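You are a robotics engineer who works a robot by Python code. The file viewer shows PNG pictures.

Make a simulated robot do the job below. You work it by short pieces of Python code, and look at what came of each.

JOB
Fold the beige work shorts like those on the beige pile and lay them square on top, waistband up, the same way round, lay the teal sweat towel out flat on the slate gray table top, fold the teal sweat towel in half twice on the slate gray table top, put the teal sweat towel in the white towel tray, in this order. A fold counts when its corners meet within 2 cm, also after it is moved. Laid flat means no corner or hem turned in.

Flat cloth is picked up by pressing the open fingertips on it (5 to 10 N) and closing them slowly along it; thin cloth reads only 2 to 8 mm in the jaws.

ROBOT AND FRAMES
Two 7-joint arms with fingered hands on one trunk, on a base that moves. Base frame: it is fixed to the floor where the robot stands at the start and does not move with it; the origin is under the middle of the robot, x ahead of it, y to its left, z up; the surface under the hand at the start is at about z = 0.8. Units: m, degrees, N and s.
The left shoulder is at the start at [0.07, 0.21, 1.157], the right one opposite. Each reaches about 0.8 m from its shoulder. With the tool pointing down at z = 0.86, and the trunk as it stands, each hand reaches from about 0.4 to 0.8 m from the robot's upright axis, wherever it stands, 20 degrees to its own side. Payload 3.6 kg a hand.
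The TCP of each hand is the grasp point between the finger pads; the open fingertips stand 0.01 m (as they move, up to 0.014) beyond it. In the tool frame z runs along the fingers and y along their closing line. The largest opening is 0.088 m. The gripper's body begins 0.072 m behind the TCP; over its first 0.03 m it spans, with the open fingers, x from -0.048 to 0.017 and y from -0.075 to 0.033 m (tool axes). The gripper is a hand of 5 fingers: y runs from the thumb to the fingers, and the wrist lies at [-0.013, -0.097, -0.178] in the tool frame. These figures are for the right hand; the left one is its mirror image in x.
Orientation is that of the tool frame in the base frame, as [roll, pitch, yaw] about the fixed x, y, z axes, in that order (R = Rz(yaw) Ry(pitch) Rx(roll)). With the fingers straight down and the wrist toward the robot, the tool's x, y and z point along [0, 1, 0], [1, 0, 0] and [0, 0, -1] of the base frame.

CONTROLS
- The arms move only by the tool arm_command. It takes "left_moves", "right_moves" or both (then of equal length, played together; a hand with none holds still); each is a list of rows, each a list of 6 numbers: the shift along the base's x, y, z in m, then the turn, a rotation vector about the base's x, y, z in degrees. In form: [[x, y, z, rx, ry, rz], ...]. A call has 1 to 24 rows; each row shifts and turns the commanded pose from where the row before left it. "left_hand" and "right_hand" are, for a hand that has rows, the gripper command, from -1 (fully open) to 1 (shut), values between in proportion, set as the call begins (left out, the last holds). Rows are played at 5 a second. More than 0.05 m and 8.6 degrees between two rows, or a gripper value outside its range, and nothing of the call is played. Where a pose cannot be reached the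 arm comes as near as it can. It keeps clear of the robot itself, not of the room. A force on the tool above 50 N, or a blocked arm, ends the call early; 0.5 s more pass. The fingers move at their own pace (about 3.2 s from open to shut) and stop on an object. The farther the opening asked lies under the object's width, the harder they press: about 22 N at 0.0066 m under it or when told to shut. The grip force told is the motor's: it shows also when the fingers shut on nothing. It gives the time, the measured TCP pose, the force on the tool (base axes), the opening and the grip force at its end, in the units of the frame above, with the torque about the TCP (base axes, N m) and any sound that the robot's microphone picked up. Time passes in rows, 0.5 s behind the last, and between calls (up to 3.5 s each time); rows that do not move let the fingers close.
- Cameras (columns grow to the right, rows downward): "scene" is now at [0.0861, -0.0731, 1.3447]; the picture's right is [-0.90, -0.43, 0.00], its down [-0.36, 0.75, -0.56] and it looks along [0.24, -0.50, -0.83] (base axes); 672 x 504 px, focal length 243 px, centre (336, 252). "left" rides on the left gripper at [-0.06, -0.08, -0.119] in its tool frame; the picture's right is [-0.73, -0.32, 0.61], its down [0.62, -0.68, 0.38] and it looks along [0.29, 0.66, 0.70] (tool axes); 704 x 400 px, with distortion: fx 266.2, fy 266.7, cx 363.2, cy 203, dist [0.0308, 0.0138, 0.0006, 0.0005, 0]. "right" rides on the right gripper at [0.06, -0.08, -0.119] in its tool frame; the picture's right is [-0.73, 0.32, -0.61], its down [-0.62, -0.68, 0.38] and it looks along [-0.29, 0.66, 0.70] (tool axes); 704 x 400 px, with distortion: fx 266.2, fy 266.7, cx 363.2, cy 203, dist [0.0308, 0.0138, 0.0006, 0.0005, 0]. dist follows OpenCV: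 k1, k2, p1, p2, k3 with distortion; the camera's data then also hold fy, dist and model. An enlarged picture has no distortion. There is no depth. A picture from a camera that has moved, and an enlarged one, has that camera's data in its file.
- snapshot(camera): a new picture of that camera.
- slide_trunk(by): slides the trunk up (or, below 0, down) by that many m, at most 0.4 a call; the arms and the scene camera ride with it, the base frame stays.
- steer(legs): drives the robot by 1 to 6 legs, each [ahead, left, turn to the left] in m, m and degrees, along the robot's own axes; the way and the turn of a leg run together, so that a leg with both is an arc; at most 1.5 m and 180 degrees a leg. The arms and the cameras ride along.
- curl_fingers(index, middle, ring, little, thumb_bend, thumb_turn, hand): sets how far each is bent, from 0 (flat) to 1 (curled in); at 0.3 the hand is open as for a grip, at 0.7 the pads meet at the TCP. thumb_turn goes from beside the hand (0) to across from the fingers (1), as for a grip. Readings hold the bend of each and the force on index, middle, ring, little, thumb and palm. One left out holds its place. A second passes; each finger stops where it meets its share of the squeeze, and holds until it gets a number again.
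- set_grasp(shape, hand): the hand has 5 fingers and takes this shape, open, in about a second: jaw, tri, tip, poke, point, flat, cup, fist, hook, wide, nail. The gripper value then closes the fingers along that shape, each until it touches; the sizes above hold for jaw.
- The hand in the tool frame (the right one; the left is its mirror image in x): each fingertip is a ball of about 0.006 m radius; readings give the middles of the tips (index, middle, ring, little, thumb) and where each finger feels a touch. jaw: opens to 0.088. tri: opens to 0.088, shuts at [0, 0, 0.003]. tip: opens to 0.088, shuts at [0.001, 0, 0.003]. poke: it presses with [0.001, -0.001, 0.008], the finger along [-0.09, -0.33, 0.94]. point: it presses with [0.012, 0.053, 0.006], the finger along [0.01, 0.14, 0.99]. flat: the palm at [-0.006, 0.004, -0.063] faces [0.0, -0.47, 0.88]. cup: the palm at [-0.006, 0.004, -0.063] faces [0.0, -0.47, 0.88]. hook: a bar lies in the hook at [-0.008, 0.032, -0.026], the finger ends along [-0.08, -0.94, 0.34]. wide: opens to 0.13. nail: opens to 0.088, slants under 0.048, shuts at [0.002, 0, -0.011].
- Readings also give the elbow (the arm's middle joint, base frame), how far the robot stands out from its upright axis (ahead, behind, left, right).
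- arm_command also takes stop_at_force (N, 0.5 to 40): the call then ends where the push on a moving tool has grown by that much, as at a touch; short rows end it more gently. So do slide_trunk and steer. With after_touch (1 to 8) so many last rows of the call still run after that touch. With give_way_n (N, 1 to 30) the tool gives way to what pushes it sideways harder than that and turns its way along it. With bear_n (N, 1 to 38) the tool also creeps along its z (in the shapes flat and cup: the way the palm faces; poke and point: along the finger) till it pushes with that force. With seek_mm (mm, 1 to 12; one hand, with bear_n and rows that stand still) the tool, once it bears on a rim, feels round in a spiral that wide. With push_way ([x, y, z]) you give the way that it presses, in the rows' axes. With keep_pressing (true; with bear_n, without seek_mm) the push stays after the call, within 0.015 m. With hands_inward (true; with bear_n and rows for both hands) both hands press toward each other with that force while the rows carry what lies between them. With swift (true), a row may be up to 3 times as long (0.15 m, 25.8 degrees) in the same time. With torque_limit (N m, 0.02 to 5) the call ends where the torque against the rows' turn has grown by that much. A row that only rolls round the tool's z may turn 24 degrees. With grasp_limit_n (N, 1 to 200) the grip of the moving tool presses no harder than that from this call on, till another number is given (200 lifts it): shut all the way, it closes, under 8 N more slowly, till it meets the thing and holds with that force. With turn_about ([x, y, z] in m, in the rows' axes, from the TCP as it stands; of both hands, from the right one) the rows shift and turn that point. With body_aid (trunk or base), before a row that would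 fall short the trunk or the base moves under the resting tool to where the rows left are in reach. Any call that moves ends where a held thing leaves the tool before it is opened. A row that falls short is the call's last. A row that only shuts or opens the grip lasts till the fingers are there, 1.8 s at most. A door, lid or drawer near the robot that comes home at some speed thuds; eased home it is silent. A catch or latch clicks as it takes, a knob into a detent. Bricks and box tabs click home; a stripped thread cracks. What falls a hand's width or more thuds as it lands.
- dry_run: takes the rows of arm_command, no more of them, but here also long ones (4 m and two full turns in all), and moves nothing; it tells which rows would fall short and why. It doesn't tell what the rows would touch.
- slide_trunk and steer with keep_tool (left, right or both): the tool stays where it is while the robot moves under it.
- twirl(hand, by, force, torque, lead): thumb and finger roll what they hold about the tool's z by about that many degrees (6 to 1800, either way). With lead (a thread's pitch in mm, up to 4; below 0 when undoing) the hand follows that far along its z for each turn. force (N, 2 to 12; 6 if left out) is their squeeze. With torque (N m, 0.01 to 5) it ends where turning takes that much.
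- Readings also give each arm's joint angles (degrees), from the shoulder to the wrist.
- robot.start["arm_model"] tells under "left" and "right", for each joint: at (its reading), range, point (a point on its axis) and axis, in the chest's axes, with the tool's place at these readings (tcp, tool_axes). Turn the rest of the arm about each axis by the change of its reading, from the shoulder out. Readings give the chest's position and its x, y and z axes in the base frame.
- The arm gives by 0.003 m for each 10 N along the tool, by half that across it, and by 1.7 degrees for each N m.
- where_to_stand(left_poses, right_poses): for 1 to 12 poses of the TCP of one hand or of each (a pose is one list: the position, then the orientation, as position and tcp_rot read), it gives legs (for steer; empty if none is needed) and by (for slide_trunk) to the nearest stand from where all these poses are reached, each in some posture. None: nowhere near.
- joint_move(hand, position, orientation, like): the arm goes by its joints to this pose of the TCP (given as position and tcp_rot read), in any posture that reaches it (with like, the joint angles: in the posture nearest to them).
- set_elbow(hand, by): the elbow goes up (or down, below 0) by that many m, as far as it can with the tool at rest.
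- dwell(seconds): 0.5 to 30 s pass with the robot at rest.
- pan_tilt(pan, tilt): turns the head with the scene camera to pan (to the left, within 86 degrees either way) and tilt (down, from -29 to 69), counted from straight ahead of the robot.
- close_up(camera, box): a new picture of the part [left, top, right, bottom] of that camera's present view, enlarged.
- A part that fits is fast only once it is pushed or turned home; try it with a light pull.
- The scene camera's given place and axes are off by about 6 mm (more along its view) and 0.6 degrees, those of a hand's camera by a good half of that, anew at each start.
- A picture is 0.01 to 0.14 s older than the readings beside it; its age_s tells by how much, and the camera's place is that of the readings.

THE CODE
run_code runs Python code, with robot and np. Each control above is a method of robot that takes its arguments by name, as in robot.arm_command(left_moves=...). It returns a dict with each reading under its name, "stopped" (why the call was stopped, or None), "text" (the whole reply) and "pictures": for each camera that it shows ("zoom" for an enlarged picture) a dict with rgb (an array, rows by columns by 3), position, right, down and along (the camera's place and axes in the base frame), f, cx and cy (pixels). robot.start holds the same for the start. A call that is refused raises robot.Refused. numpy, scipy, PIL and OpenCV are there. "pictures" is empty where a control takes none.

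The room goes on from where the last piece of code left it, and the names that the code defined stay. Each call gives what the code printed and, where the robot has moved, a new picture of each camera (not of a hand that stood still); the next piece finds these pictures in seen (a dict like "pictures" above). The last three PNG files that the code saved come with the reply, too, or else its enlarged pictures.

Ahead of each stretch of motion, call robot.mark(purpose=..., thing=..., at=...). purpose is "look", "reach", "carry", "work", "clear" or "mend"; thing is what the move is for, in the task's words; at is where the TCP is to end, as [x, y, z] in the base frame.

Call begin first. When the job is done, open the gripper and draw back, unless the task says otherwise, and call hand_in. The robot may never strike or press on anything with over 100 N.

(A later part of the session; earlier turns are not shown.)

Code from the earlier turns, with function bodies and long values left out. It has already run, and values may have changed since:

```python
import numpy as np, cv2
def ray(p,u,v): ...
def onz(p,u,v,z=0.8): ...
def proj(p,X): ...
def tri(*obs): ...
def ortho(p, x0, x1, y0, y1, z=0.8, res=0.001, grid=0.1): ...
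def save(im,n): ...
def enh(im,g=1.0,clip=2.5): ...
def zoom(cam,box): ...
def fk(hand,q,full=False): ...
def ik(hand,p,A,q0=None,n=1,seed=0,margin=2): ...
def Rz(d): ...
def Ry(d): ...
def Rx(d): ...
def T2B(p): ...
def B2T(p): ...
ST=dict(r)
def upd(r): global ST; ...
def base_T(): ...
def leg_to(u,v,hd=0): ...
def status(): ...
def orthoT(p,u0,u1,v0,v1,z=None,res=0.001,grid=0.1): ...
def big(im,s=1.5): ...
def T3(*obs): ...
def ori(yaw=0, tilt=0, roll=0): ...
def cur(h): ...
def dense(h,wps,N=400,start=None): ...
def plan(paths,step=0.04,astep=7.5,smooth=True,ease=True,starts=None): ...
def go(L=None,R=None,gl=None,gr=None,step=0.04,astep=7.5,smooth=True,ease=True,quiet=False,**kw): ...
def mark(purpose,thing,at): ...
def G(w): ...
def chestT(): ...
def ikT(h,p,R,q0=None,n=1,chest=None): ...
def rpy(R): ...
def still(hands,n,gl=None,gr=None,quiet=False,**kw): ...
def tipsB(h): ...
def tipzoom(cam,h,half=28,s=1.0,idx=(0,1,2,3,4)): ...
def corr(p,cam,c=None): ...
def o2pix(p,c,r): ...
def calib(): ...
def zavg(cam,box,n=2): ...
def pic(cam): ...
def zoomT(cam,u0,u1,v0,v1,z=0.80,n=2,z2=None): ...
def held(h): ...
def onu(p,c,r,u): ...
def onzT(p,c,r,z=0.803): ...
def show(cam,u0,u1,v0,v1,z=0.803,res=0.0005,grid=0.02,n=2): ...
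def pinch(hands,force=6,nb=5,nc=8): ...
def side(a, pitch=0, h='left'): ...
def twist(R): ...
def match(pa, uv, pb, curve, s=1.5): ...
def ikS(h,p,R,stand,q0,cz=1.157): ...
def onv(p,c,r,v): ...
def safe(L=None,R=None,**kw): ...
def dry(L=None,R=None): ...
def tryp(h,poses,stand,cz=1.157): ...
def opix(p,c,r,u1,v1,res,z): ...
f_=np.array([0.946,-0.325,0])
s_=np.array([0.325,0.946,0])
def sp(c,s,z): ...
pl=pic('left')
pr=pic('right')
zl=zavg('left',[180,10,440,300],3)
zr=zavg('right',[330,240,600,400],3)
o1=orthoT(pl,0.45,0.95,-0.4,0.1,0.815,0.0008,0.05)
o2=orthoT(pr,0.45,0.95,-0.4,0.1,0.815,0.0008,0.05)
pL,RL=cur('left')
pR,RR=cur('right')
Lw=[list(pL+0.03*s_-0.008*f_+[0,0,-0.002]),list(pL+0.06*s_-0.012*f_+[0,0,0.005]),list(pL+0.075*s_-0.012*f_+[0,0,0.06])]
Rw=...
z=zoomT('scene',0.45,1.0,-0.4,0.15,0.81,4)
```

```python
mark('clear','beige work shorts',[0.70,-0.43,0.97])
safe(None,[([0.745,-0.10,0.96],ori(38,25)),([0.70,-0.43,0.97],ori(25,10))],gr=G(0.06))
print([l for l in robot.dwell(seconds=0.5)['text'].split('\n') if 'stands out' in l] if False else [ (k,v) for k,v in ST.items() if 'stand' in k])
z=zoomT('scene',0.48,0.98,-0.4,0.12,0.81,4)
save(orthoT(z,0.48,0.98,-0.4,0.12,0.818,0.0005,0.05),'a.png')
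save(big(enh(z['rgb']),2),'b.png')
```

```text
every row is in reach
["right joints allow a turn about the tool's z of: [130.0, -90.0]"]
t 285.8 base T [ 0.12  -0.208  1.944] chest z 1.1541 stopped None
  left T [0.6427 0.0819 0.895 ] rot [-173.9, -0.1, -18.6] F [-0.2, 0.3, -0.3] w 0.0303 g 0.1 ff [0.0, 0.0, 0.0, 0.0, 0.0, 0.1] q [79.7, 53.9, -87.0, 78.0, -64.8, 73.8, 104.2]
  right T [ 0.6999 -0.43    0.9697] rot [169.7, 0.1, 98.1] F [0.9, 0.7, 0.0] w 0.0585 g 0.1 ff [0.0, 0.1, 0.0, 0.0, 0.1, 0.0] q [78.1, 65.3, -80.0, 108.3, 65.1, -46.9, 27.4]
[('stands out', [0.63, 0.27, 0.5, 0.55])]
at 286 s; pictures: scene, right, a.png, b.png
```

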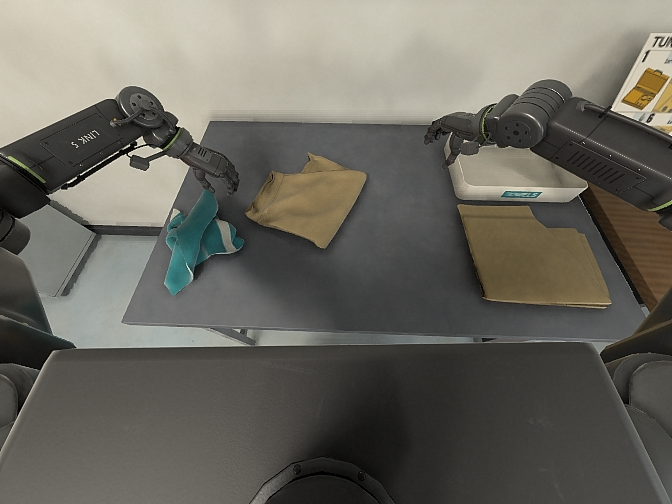

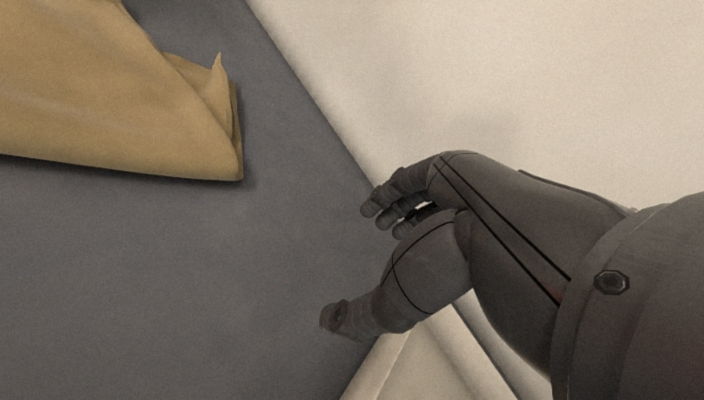

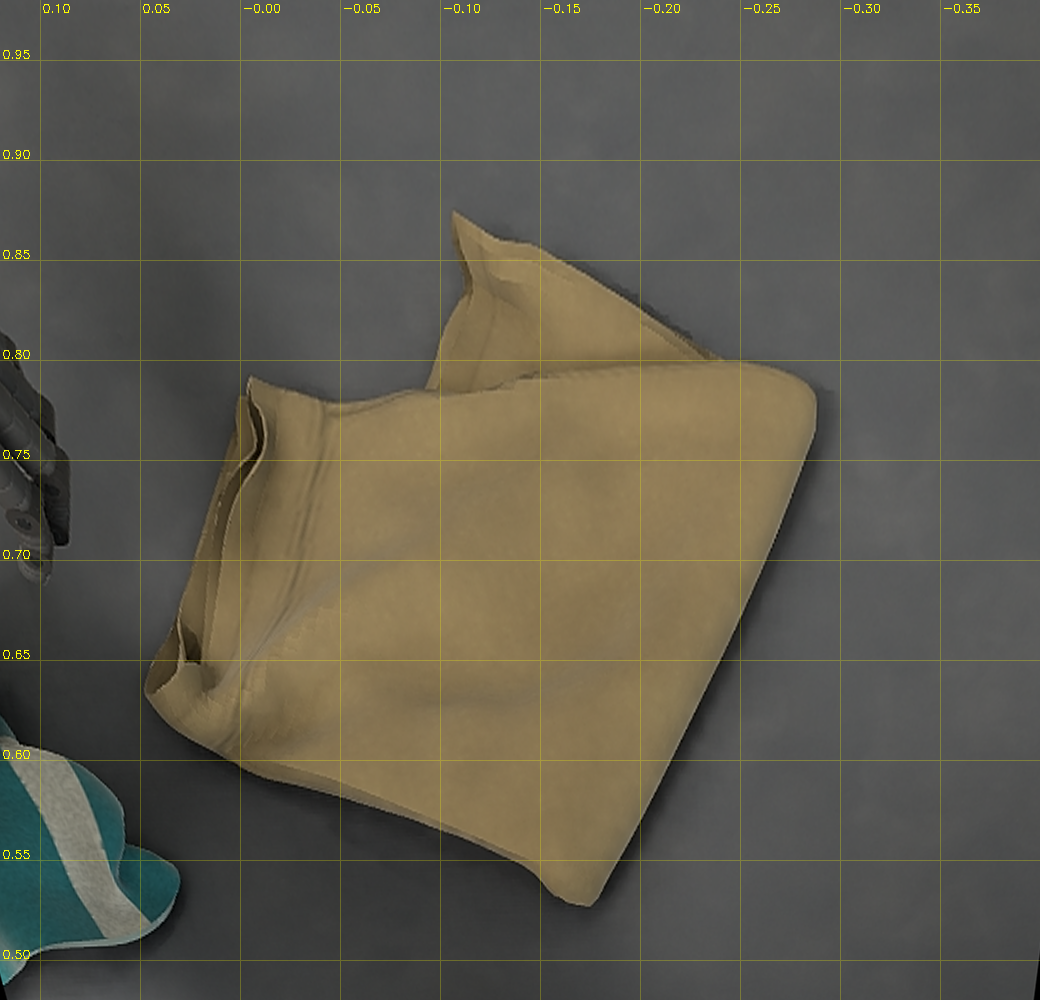

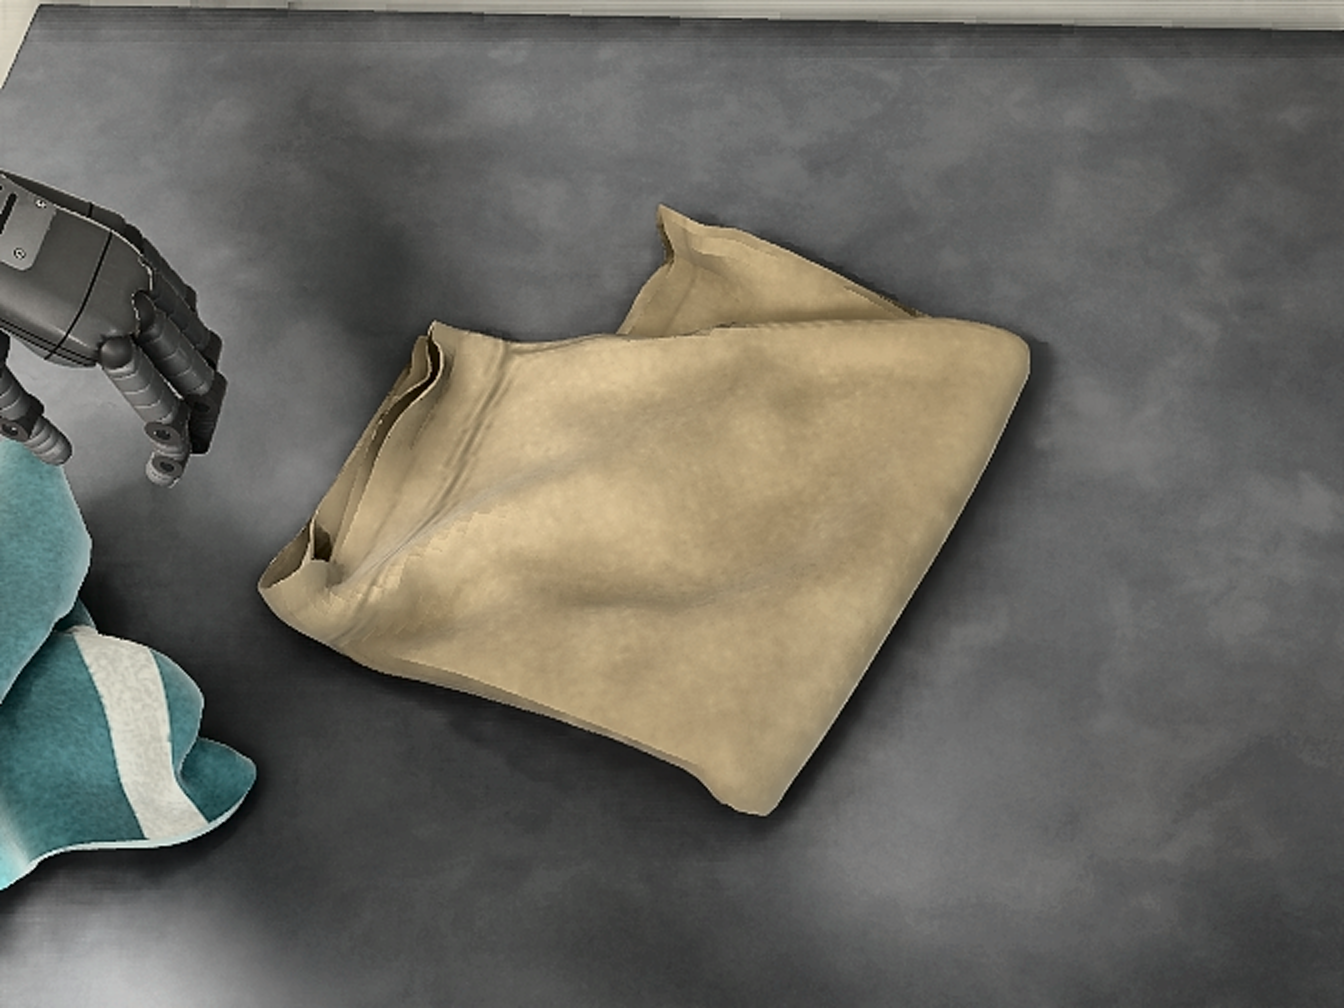

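```python
zs=z
zr=zavg('right',[0,0,300,200],4); save(big(enh(zr['rgb']),2),'a.png')
zl=zavg('left',[220,20,440,290],4); save(big(enh(zl['rgb']),2),'b.png')
zp=zoomT('scene',0.36,0.72,-0.88,-0.48,0.82,4)
save(orthoT(zp,0.36,0.72,-0.88,-0.48,0.826,0.0005,0.05),'c.png')
print(zr['rgb'].shape,zl['rgb'].shape,zs['rgb'].shape)
```

```text
(397, 704, 3) (397, 704, 3) (504, 672, 3)
at 286 s; pictures: a.png, b.png, c.png
```

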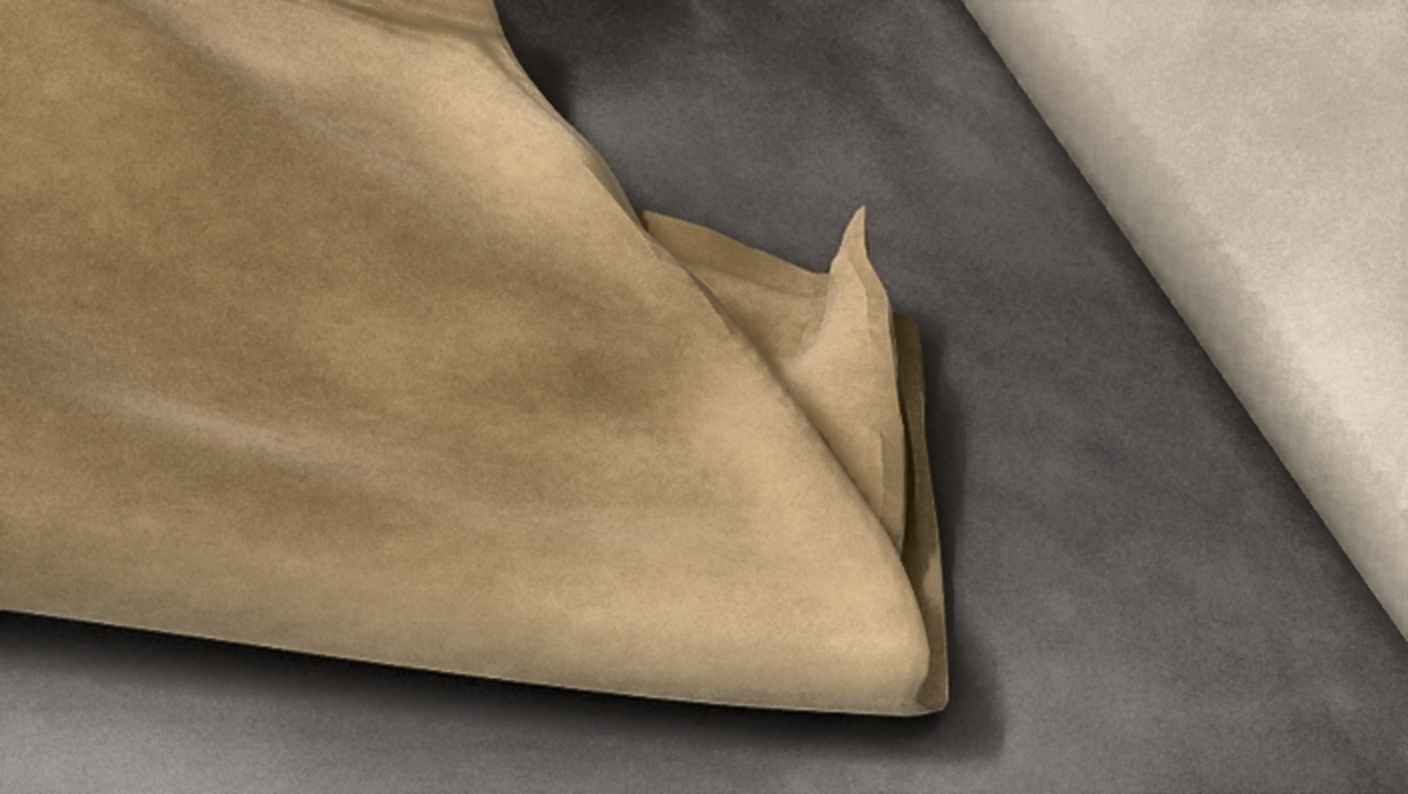

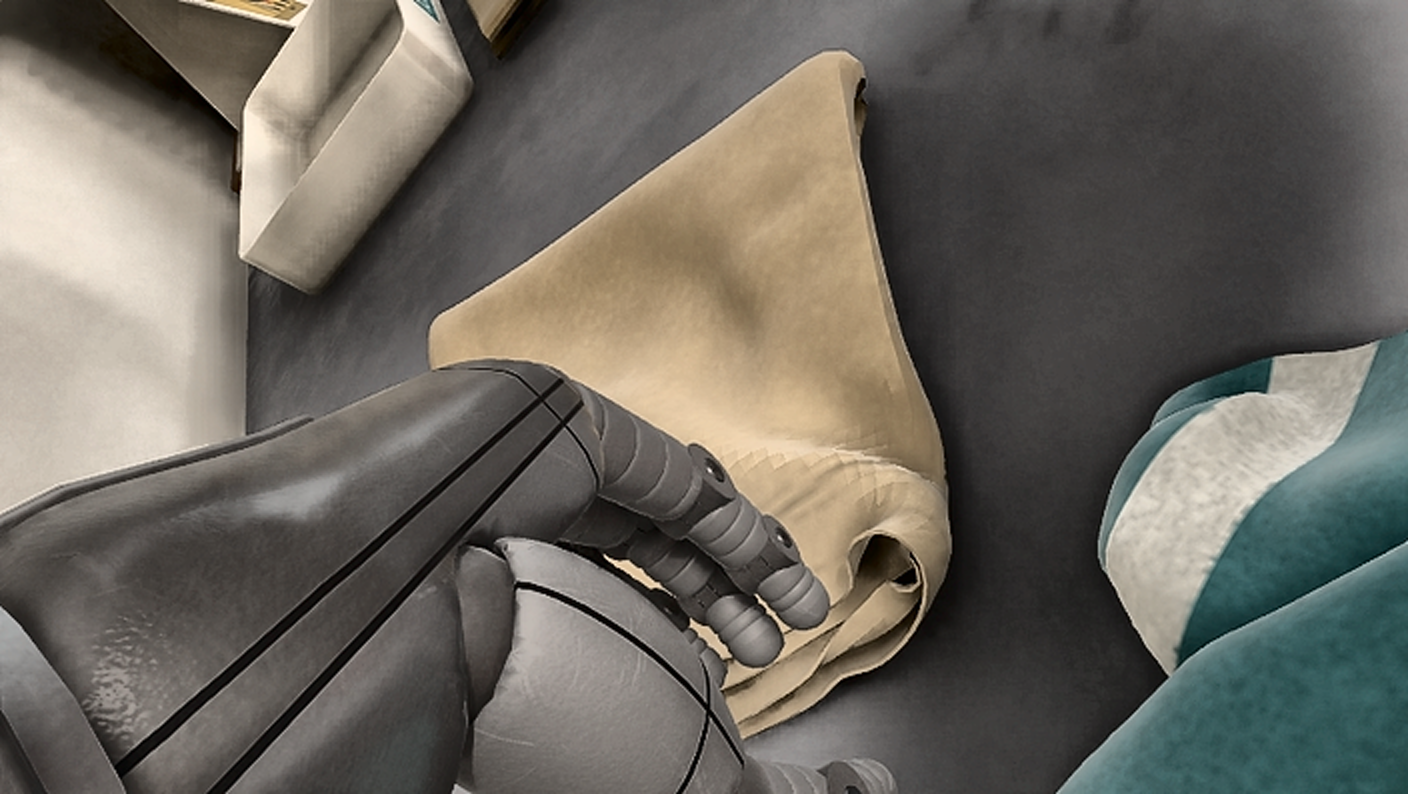

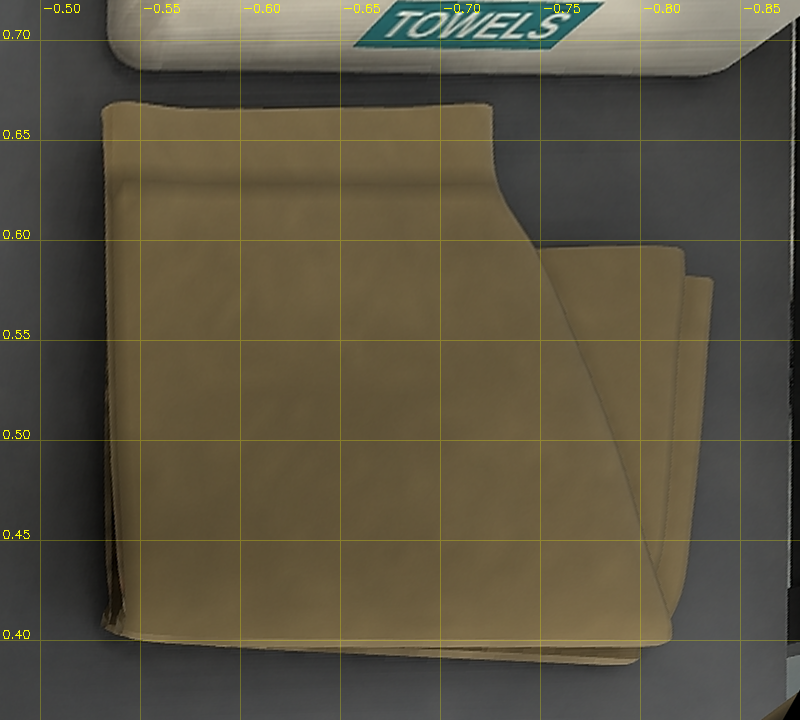

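```python
print('upper hem corner',T3((zs,661/2,205/2),(zr,864/2,206/2)))
print('lower hem corner',onzT(zr,918/2,322/2,0.804),onzT(zr,918/2,322/2,0.808))
print('far fold corner',T3((zs,1028/2,350/2),(zr,935/2,690/2)), onzT(zr,947/2,708/2,0.806))
print('waistband seam far',T3((zs,503/2,342/2),(zr,503/2,38/2)))
print('near fold corner',T3((zs,762/2,812/2),(zl,852/2,54/2)))
print('waist centre',T3((zs,260/2,588/2),(zl,925/2,605/2)))
print('waist centre inner',T3((zs,312/2,560/2),(zl,880/2,535/2)))
for z_ in (0.81,0.82,0.83): print(z_,onzT(zs,433/2,321/2,z_),onzT(zs,418/2,337/2,z_))
```

```text
upper hem corner (array([ 0.8499, -0.1113,  0.8384]), array([0.0004, 0.0004]))
lower hem corner [ 0.8776 -0.126   0.804 ] [ 0.8732 -0.1302  0.808 ]
far fold corner (array([ 0.7766, -0.2873,  0.8208]), array([0.0002, 0.0002])) [ 0.7883 -0.2864  0.806 ]
waistband seam far (array([ 0.78  , -0.0396,  0.8174]), array([0.0006, 0.0006]))
near fold corner (array([ 0.5285, -0.1738,  0.8182]), array([0.0003, 0.0003]))
waist centre (array([0.6321, 0.0453, 0.8202]), array([0.0007, 0.0007]))
waist centre inner (array([0.6331, 0.0215, 0.8318]), array([0.004, 0.004]))
0.81 [ 0.7997 -0.0019  0.81  ] [0.789  0.0038 0.81  ]
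0.82 [ 0.7893 -0.0057  0.82  ] [ 0.7788 -0.0002  0.82  ]
0.83 [ 0.7789 -0.0095  0.83  ] [ 0.7686 -0.0041  0.83  ]
at 286 s; pictures: none, as the robot has not moved
```

```python
F0=np.array([0.5285,-0.174,0]); al=np.array([0.913,-0.407,0]); nr=np.array([0.407,0.913,0])
def bp(x,y,z): return list(F0+x*al+y*nr+[0,0,z])
for yaw,t in [(20,25),(20,30),(20,35),(10,30),(30,30)]:
    print(yaw,t,tryp('right',[([0.81,-0.14,0.86],ori(yaw,t)),([0.858,-0.128,0.815],ori(yaw,t))],(0.12,-0.208,1.94)))
for yaw,t in [(-100,0),(-90,0),(-80,5),(-60,5),(-24,5)]:
    print(yaw,t,tryp('left',[([0.748,-0.022,0.87],ori(yaw,t)),([0.748,-0.022,0.815],ori(yaw,t)),([0.776,-0.023,0.815],ori(yaw,t))],(0.12,-0.208,1.94)))
print(np.round(ST['right_fingertips'],4))
```

```text
20 25 0.0(j4 63 j6 -39) 0.1(j4 11 j6 -11)
20 30 0.0(j4 65 j6 -37) 0.0(j4 22 j6 -14)
20 35 0.0(j4 65 j6 -35) 0.0(j4 25 j6 -13)
10 30 0.0(j4 63 j6 -48) 0.0(j4 14 j6 -22)
30 30 0.0(j4 63 j6 -26) 0.1(j4 11 j6 -5)
-100 0 0.8(j4 20 j6 78) 1.5(j4 11 j6 78) 3.4(j4 11 j6 74)
-90 0 0.0(j4 28 j6 78) 0.4(j4 11 j6 77) 2.3(j4 11 j6 73)
-80 5 0.0(j4 42 j6 67) 0.0(j4 30 j6 67) 1.3(j4 11 j6 70)
-60 5 0.0(j4 62 j6 48) 0.0(j4 56 j6 45) 0.0(j4 40 j6 50)
-24 5 2.0(j4 77 j6 8) 1.6(j4 72 j6 3) 0.7(j4 65 j6 5)
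[[ 0.0048  0.0359  0.003 ]
 [-0.0083  0.0362  0.0034]
 [-0.0229  0.0362  0.0003]
 [-0.0354  0.0347 -0.0098]
 [-0.0001 -0.0377  0.0016]]
at 286 s; pictures: none, as the robot has not moved
```

```python
mark('reach','beige work shorts',[0.77,-0.17,0.82])
upd(robot.set_grasp(shape='flat',hand='right'))
ft=np.array(ST['right_fingertips']); print(np.round(ft,4))
for yaw,t in [(20,0),(20,5),(10,5),(30,5),(20,10)]:
    R=ori(yaw,t); off=R@ft[:4].mean(0)
    print(yaw,t,np.round(ft@R.T,3)[:,2],np.round(off,3),tryp('right',[(np.array([0.82,-0.15,0.85])-off,R),(np.array([0.855,-0.14,0.815])-off,R)],(0.12,-0.208,1.94)))
```

```text
[[ 0.0094  0.076  -0.0157]
 [-0.0089  0.0836 -0.0102]
 [-0.0263  0.0772 -0.015 ]
 [-0.0442  0.0607 -0.0271]
 [ 0.04    0.0442 -0.0375]]
20 0 [0.016 0.01  0.015 0.027 0.037] [0.076 0.009 0.017] 0.0(j4 67 j6 -54) 0.0(j4 45 j6 -45)
20 5 [0.022 0.017 0.022 0.032 0.041] [0.074 0.008 0.023] 0.0(j4 71 j6 -51) 0.0(j4 50 j6 -41)
10 5 [0.022 0.017 0.022 0.032 0.041] [ 0.075 -0.005  0.023] 0.0(j4 68 j6 -56) 0.0(j4 46 j6 -46)
30 5 [0.022 0.017 0.022 0.032 0.041] [0.072 0.021 0.023] 0.0(j4 70 j6 -45) 0.0(j4 49 j6 -36)
20 10 [0.029 0.025 0.028 0.037 0.045] [0.072 0.008 0.03 ] 0.0(j4 73 j6 -49) 0.0(j4 53 j6 -39)
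at 287 s; pictures: scene, right
```

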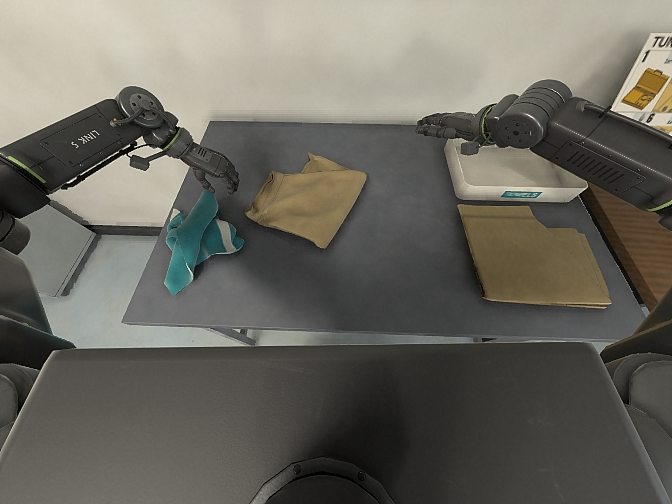

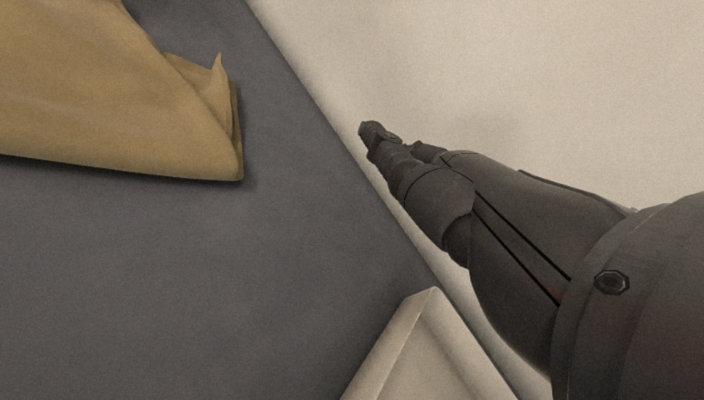

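```python
Rf=ori(25,5); off=Rf@ft[1]
tp=lambda p:(list(np.array(p)-off),Rf)
mark('work','beige work shorts',tp([0.857,-0.129,0.817])[0])
Lw=[([0.68,0.05,0.91],ori(-78,0)),([0.735,-0.012,0.89],ori(-62,4)),([0.746,-0.021,0.865],ori(-60,4))]
Rw=[tp([0.785,-0.24,0.915]),tp([0.805,-0.15,0.865]),tp([0.822,-0.135,0.842])]
safe(Lw,Rw,gl=G(0.012),quiet=True)
safe(None,[tp([0.845,-0.130,0.829]),tp([0.857,-0.129,0.821])],step=0.012)
z=zoomT('scene',0.7,0.95,-0.25,0.05,0.81,3,0.86); save(big(enh(z['rgb']),2),'a.png')
```

```text
every row is in reach
["left joints allow a turn about the tool's z of: [30.0, -20.0]", "right joints allow a turn about the tool's z of: [80.0, -70.0]"]
every row is in reach
["right joints allow a turn about the tool's z of: [60.0, -20.0]"]
t 291.1 base T [ 0.12  -0.208  1.944] chest z 1.1552 stopped None
  left T [ 0.7459 -0.0205  0.8644] rot [175.9, 0.2, 13.4] F [0.1, -0.1, 0.4] w 0.0133 g 0.0 ff [0.0, 0.1, 0.0, 0.0, 0.0, 0.1] q [75.8, 38.0, -87.4, 65.4, -67.9, 47.9, 132.0]
  right T [ 0.7787 -0.1566  0.8029] rot [175.3, 0.0, 98.2] F [0.6, 0.4, 0.2] w 0.0807 g 0.2 ff [0.0, 0.1, 0.1, 0.0, 0.0, 0.0] q [68.0, 8.3, -86.6, 57.2, 44.8, -43.0, 41.0]
at 291 s; pictures: scene, right, left, a.png
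```

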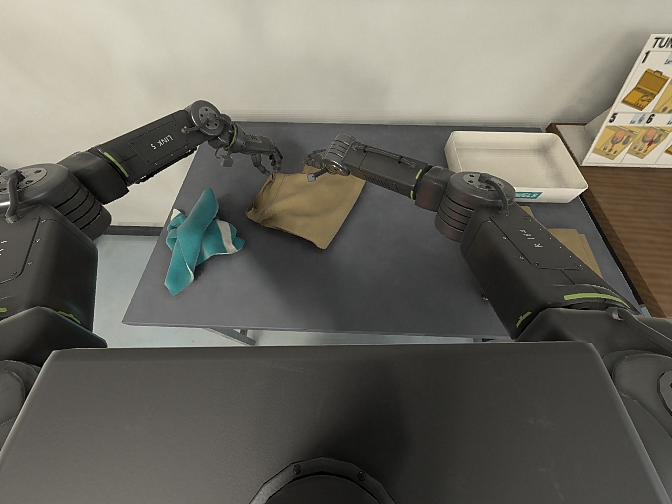

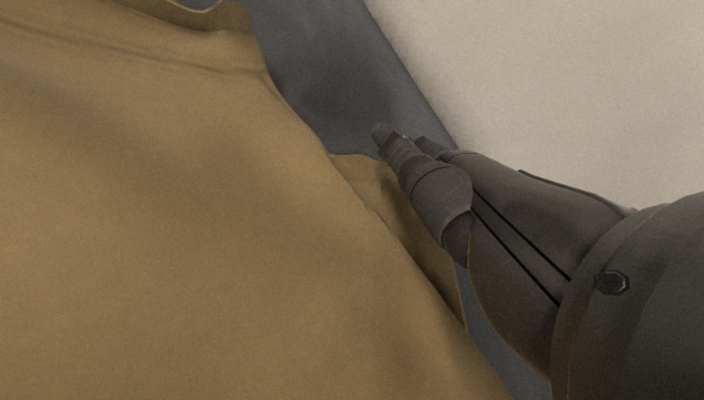

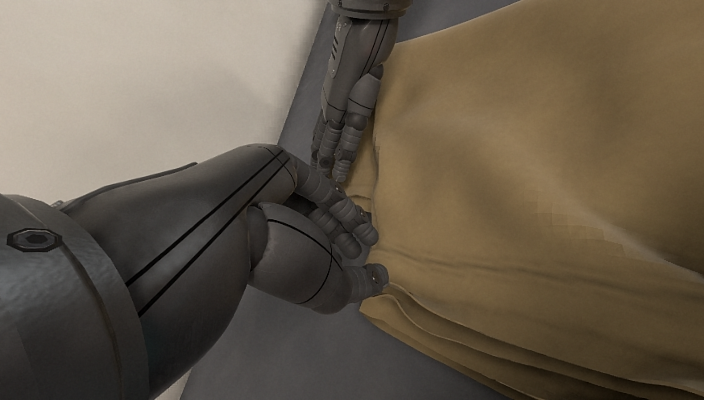

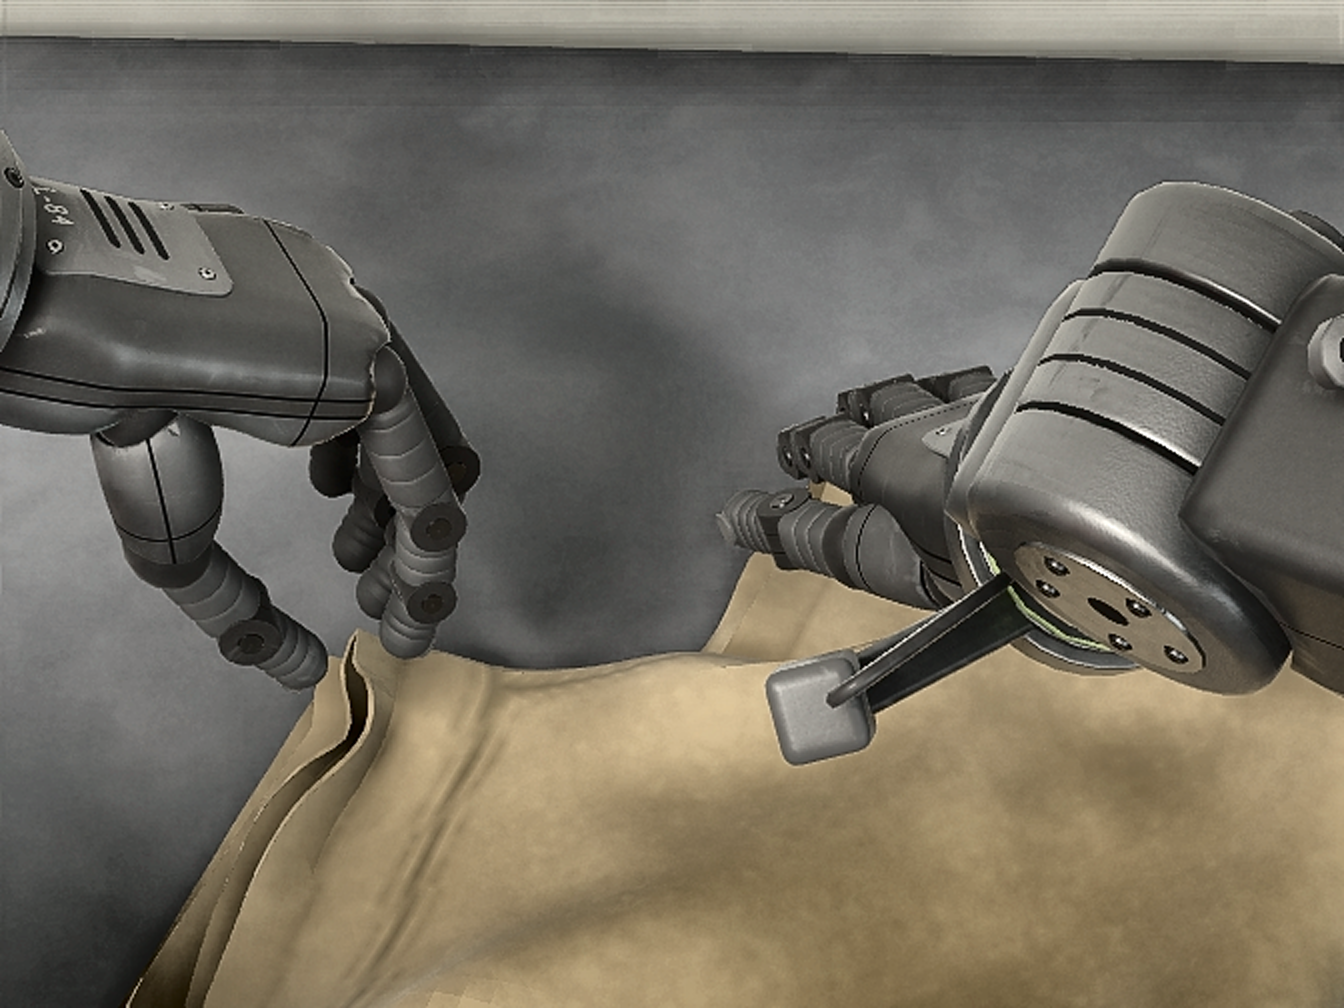

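```python
still('r',6,bear_n=7,keep_pressing=True)
print(np.round(B2T(tipsB('right')[1]),4))
mark('work','beige work shorts',[0.775,-0.026,0.82])
safe([[0.748,-0.024,0.823]],None,step=0.02,gl=G(0.004),quiet=True)
still('l',5,bear_n=5)
z=zoomT('scene',0.48,0.98,-0.4,0.12,0.81,3)
save(orthoT(z,0.48,0.98,-0.4,0.12,0.818,0.0005,0.05),'a.png')
```

```text
["right joints allow a turn about the tool's z of: [60.0, -20.0]"]
t 292.7 base T [ 0.12  -0.208  1.944] chest z 1.1552 stopped None
  left T [ 0.7459 -0.0205  0.8643] rot [175.9, 0.2, 13.4] F [0.2, -0.1, 0.4] w 0.0133 g 0.1 ff [0.0, 0.1, 0.0, 0.1, 0.1, 0.0] q [75.8, 38.0, -87.4, 65.3, -67.9, 47.9, 132.0]
  right T [ 0.7735 -0.1597  0.789 ] rot [175.2, 0.1, 98.0] F [0.6, 0.4, 0.9] w 0.0807 g 0.0 ff [0.0, 0.1, 0.0, 0.1, 0.0, 0.1] q [66.4, 8.8, -86.8, 57.6, 42.7, -42.2, 42.4]
[ 0.8567 -0.1323  0.8139]
every row is in reach
["left joints allow a turn about the tool's z of: [30.0, -20.0]"]
["left joints allow a turn about the tool's z of: [30.0, -20.0]", 'stopped in row 1 (left hand): the held thing left the tool; the commanded pose is now the measured one']
t 294.7 base T [ 0.12  -0.208  1.944] chest z 1.1552 stopped stopped in row 1 (left hand): the held thing left the tool; the commanded pose is now the measured one
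  left T [ 0.7479 -0.0239  0.8236] rot [175.9, 0.2, 13.4] F [0.1, 0.3, 0.7] w 0.0033 g 0.0 ff [0.0, 0.0, 0.0, 0.0, 0.1, 0.0] q [71.4, 34.8, -86.7, 59.8, -66.9, 45.8, 127.1]
  right T [ 0.7711 -0.1601  0.7827] rot [174.7, 0.1, 98.1] F [0.7, 0.9, 3.3] w 0.0807 g 0.1 ff [0.1, 0.0, 0.0, 0.0, 0.0, 0.0] q [65.6, 9.0, -86.9, 57.9, 41.0, -41.4, 43.5]
at 295 s; pictures: scene, right, left, a.png
```

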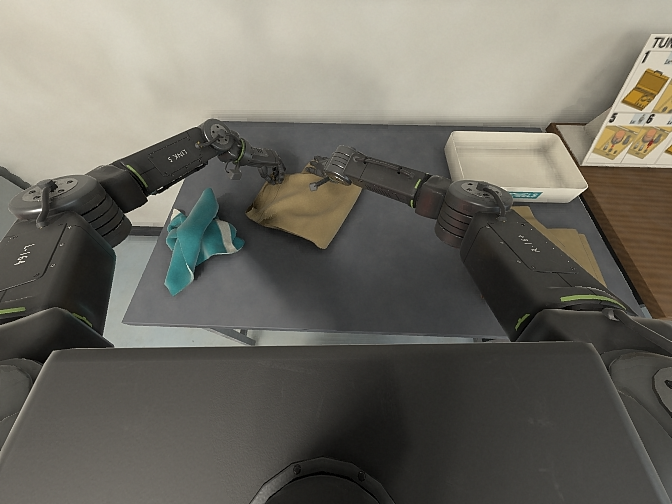

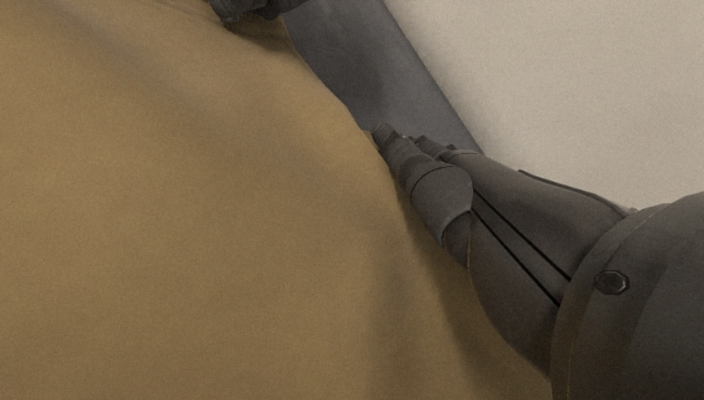

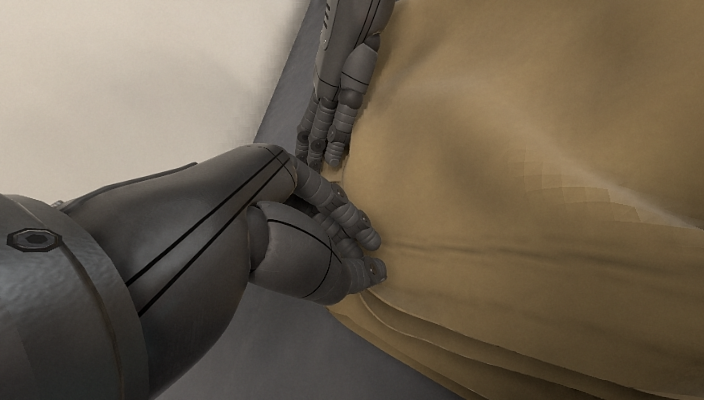

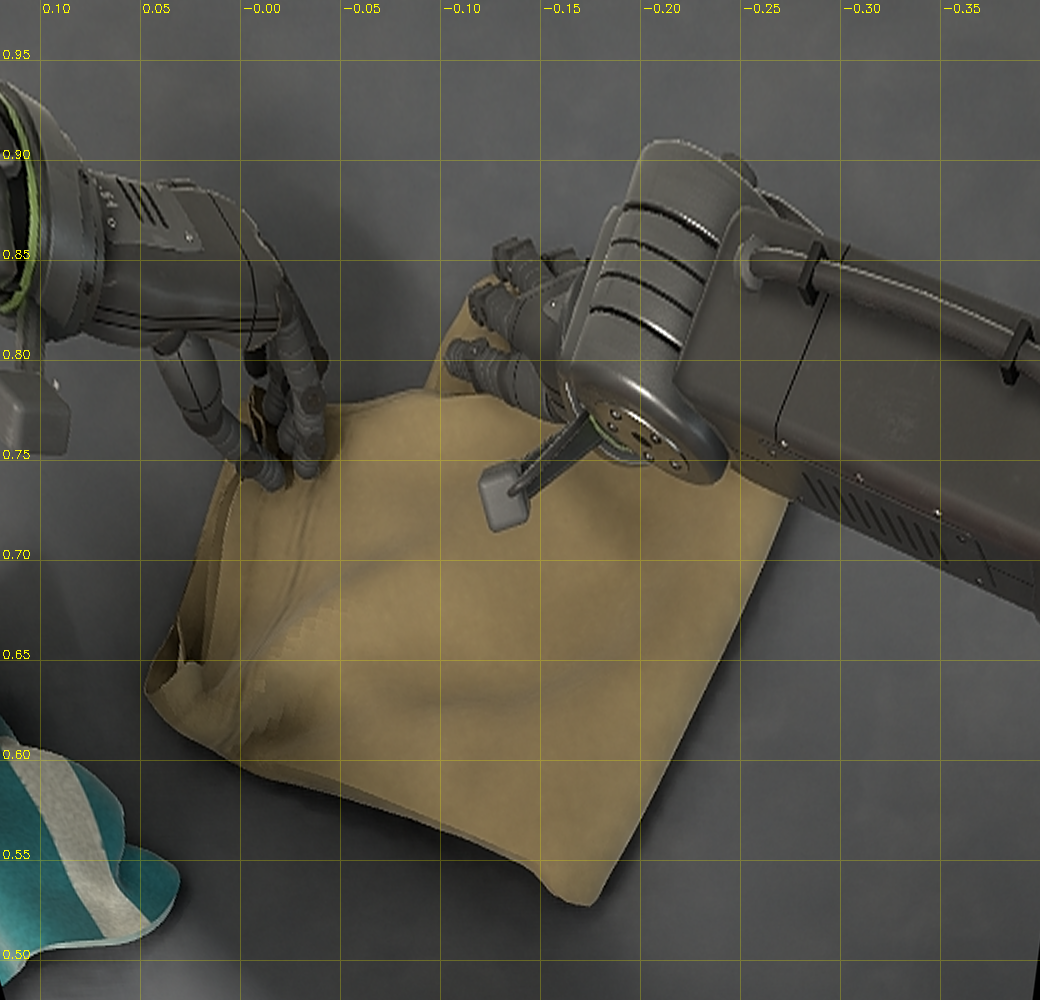

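```python
tipm=B2T(tipsB('right')[1]); print(np.round(tipm,4))
Rf=ori(25,-10); off=Rf@ft[1]
mark('work','beige work shorts',[0.775,-0.026,0.82])
safe([[0.748,-0.024,0.818]],[(list(tipm-off+[0,0,-0.0005]),Rf)],quiet=True)
still('lr',6,bear_n=6)
print(np.round(B2T(tipsB('right')),4))
```

```text
[ 0.8555 -0.1318  0.8091]
every row is in reach
["left joints allow a turn about the tool's z of: [30.0, -20.0]", "right joints allow a turn about the tool's z of: [30.0, -20.0]"]
["left joints allow a turn about the tool's z of: [30.0, -20.0]", "right joints allow a turn about the tool's z of: [40.0, -20.0]"]
t 298.2 base T [ 0.12  -0.208  1.944] chest z 1.1553 stopped None
  left T [ 0.7479 -0.024   0.8158] rot [175.9, 0.1, 13.4] F [0.3, 0.9, 5.7] w 0.0041 g 0.0 ff [0.0, 0.0, 0.0, 0.1, 0.0, 0.0] q [70.5, 34.0, -86.4, 58.3, -66.6, 45.5, 125.7]
  right T [ 0.7708 -0.1604  0.8062] rot [-170.4, -0.2, 98.1] F [-0.3, 0.0, 5.4] w 0.0 g 0.1 ff [0.1, 0.0, 0.0, 0.1, 0.0, 0.0] q [70.9, -0.5, -83.1, 40.0, 62.3, -53.9, 22.2]
Traceback (most recent call last):
  File "code114", line 6, in <module>
    print(np.round(B2T(tipsB('right')),4))
                   ~~~^^^^^^^^^^^^^^^^
  File "code7", line 9, in B2T
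    def B2T(p): return RT.T@np.array(p,float)
                       ~~~~^~~~~~~~~~~~~~~~~~
ValueError: matmul: Input operand 1 has a mismatch in its core dimension 0, with gufunc signature (n?,k),(k,m?)->(n?,m?) (size 5 is different from 3)
at 298 s; pictures: scene, right, left
```

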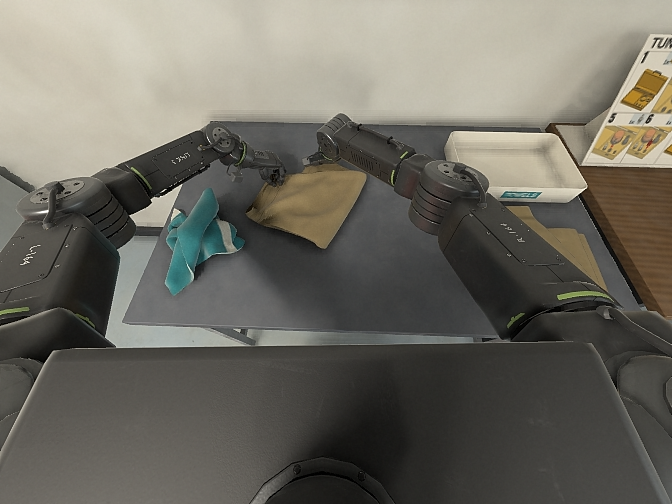

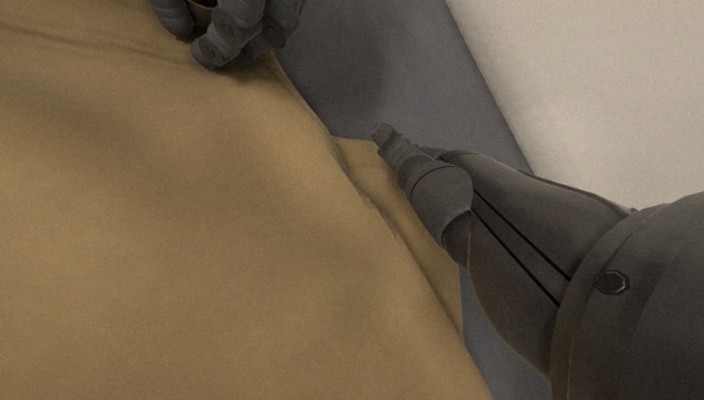

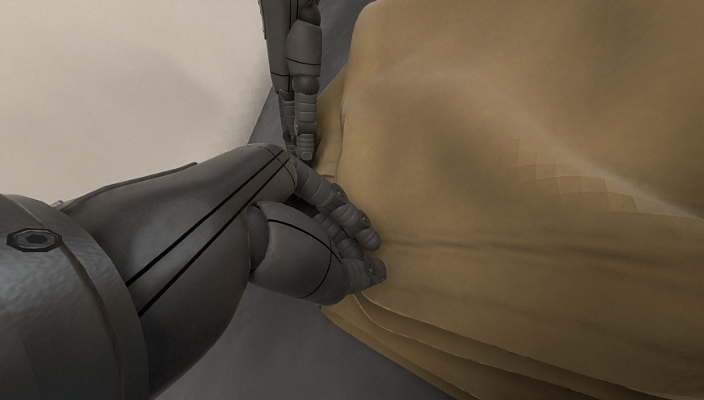

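```python
p0=cur('left')[0]
d=0.028*al+0.009*nr
mark('work','beige work shorts',list(p0+d))
safe([list(p0+d)],None,step=0.006,bear_n=5.5)
z=zoomT('scene',0.48,0.98,-0.4,0.12,0.81,3)
save(orthoT(z,0.48,0.98,-0.4,0.12,0.818,0.0005,0.05),'a.png')
```

```text
every row is in reach
["left joints allow a turn about the tool's z of: [10.0, -20.0]"]
t 300.1 base T [ 0.12  -0.208  1.944] chest z 1.1553 stopped None
  left T [ 0.7763 -0.028   0.8156] rot [175.9, 0.2, 13.3] F [-1.8, 0.5, 4.8] w 0.0052 g 0.0 ff [0.0, 0.0, 0.1, 0.1, 0.0, 0.0] q [70.8, 25.8, -83.8, 43.1, -63.5, 50.3, 118.2]
  right T [ 0.7716 -0.1602  0.8068] rot [-170.7, -0.3, 98.0] F [0.8, 0.2, 6.3] w 0.0 g 0.0 ff [0.0, 0.1, 0.0, 0.0, 0.1, 0.0] q [71.0, -0.4, -83.1, 40.2, 62.2, -53.7, 22.4]
at 300 s; pictures: scene, left, a.png
```

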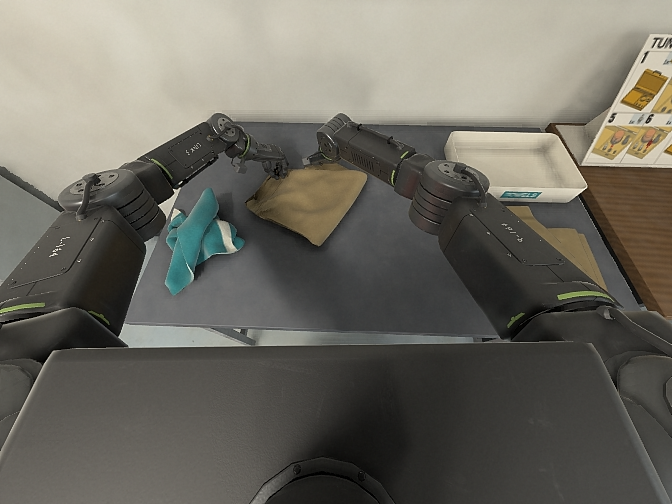

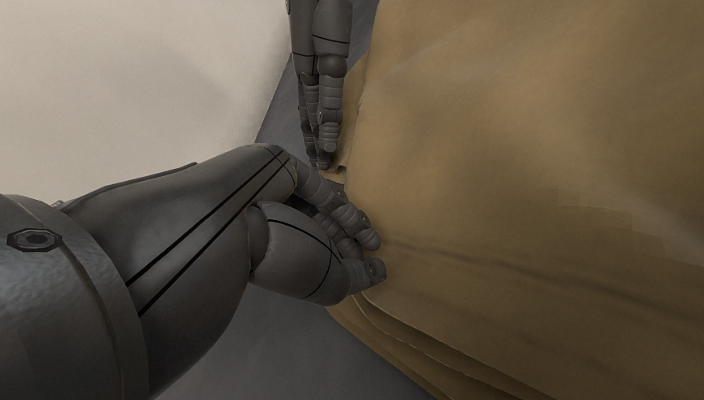

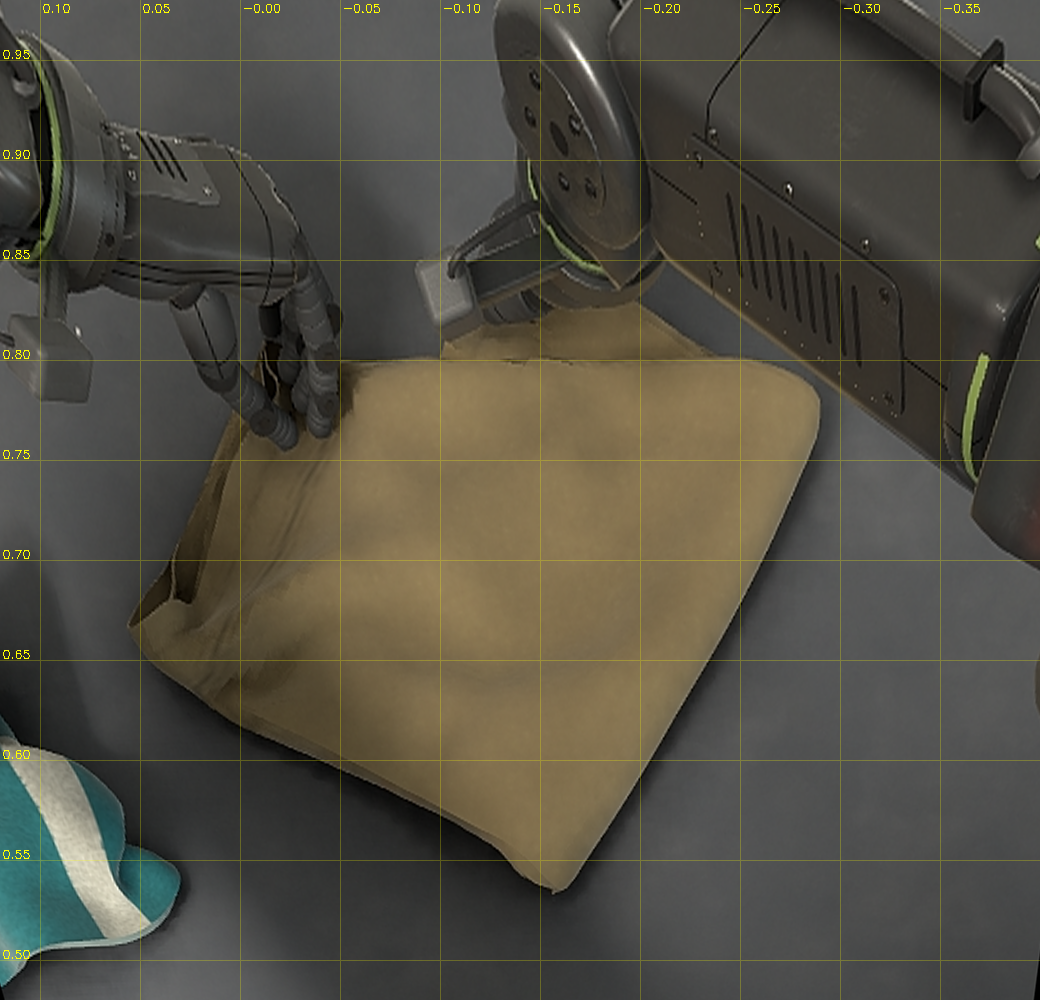

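```python
zl=zavg('left',[270,40,450,330],3); save(big(enh(zl['rgb']),2),'a.png')
zr=zavg('right',[150,0,520,400],3); save(big(enh(zr['rgb']),2),'b.png')
z=zoomT('scene',0.58,0.82,-0.1,0.08,0.81,4,0.84); save(big(enh(z['rgb']),2),'c.png')
```

```text
at 300 s; pictures: a.png, b.png, c.png
```

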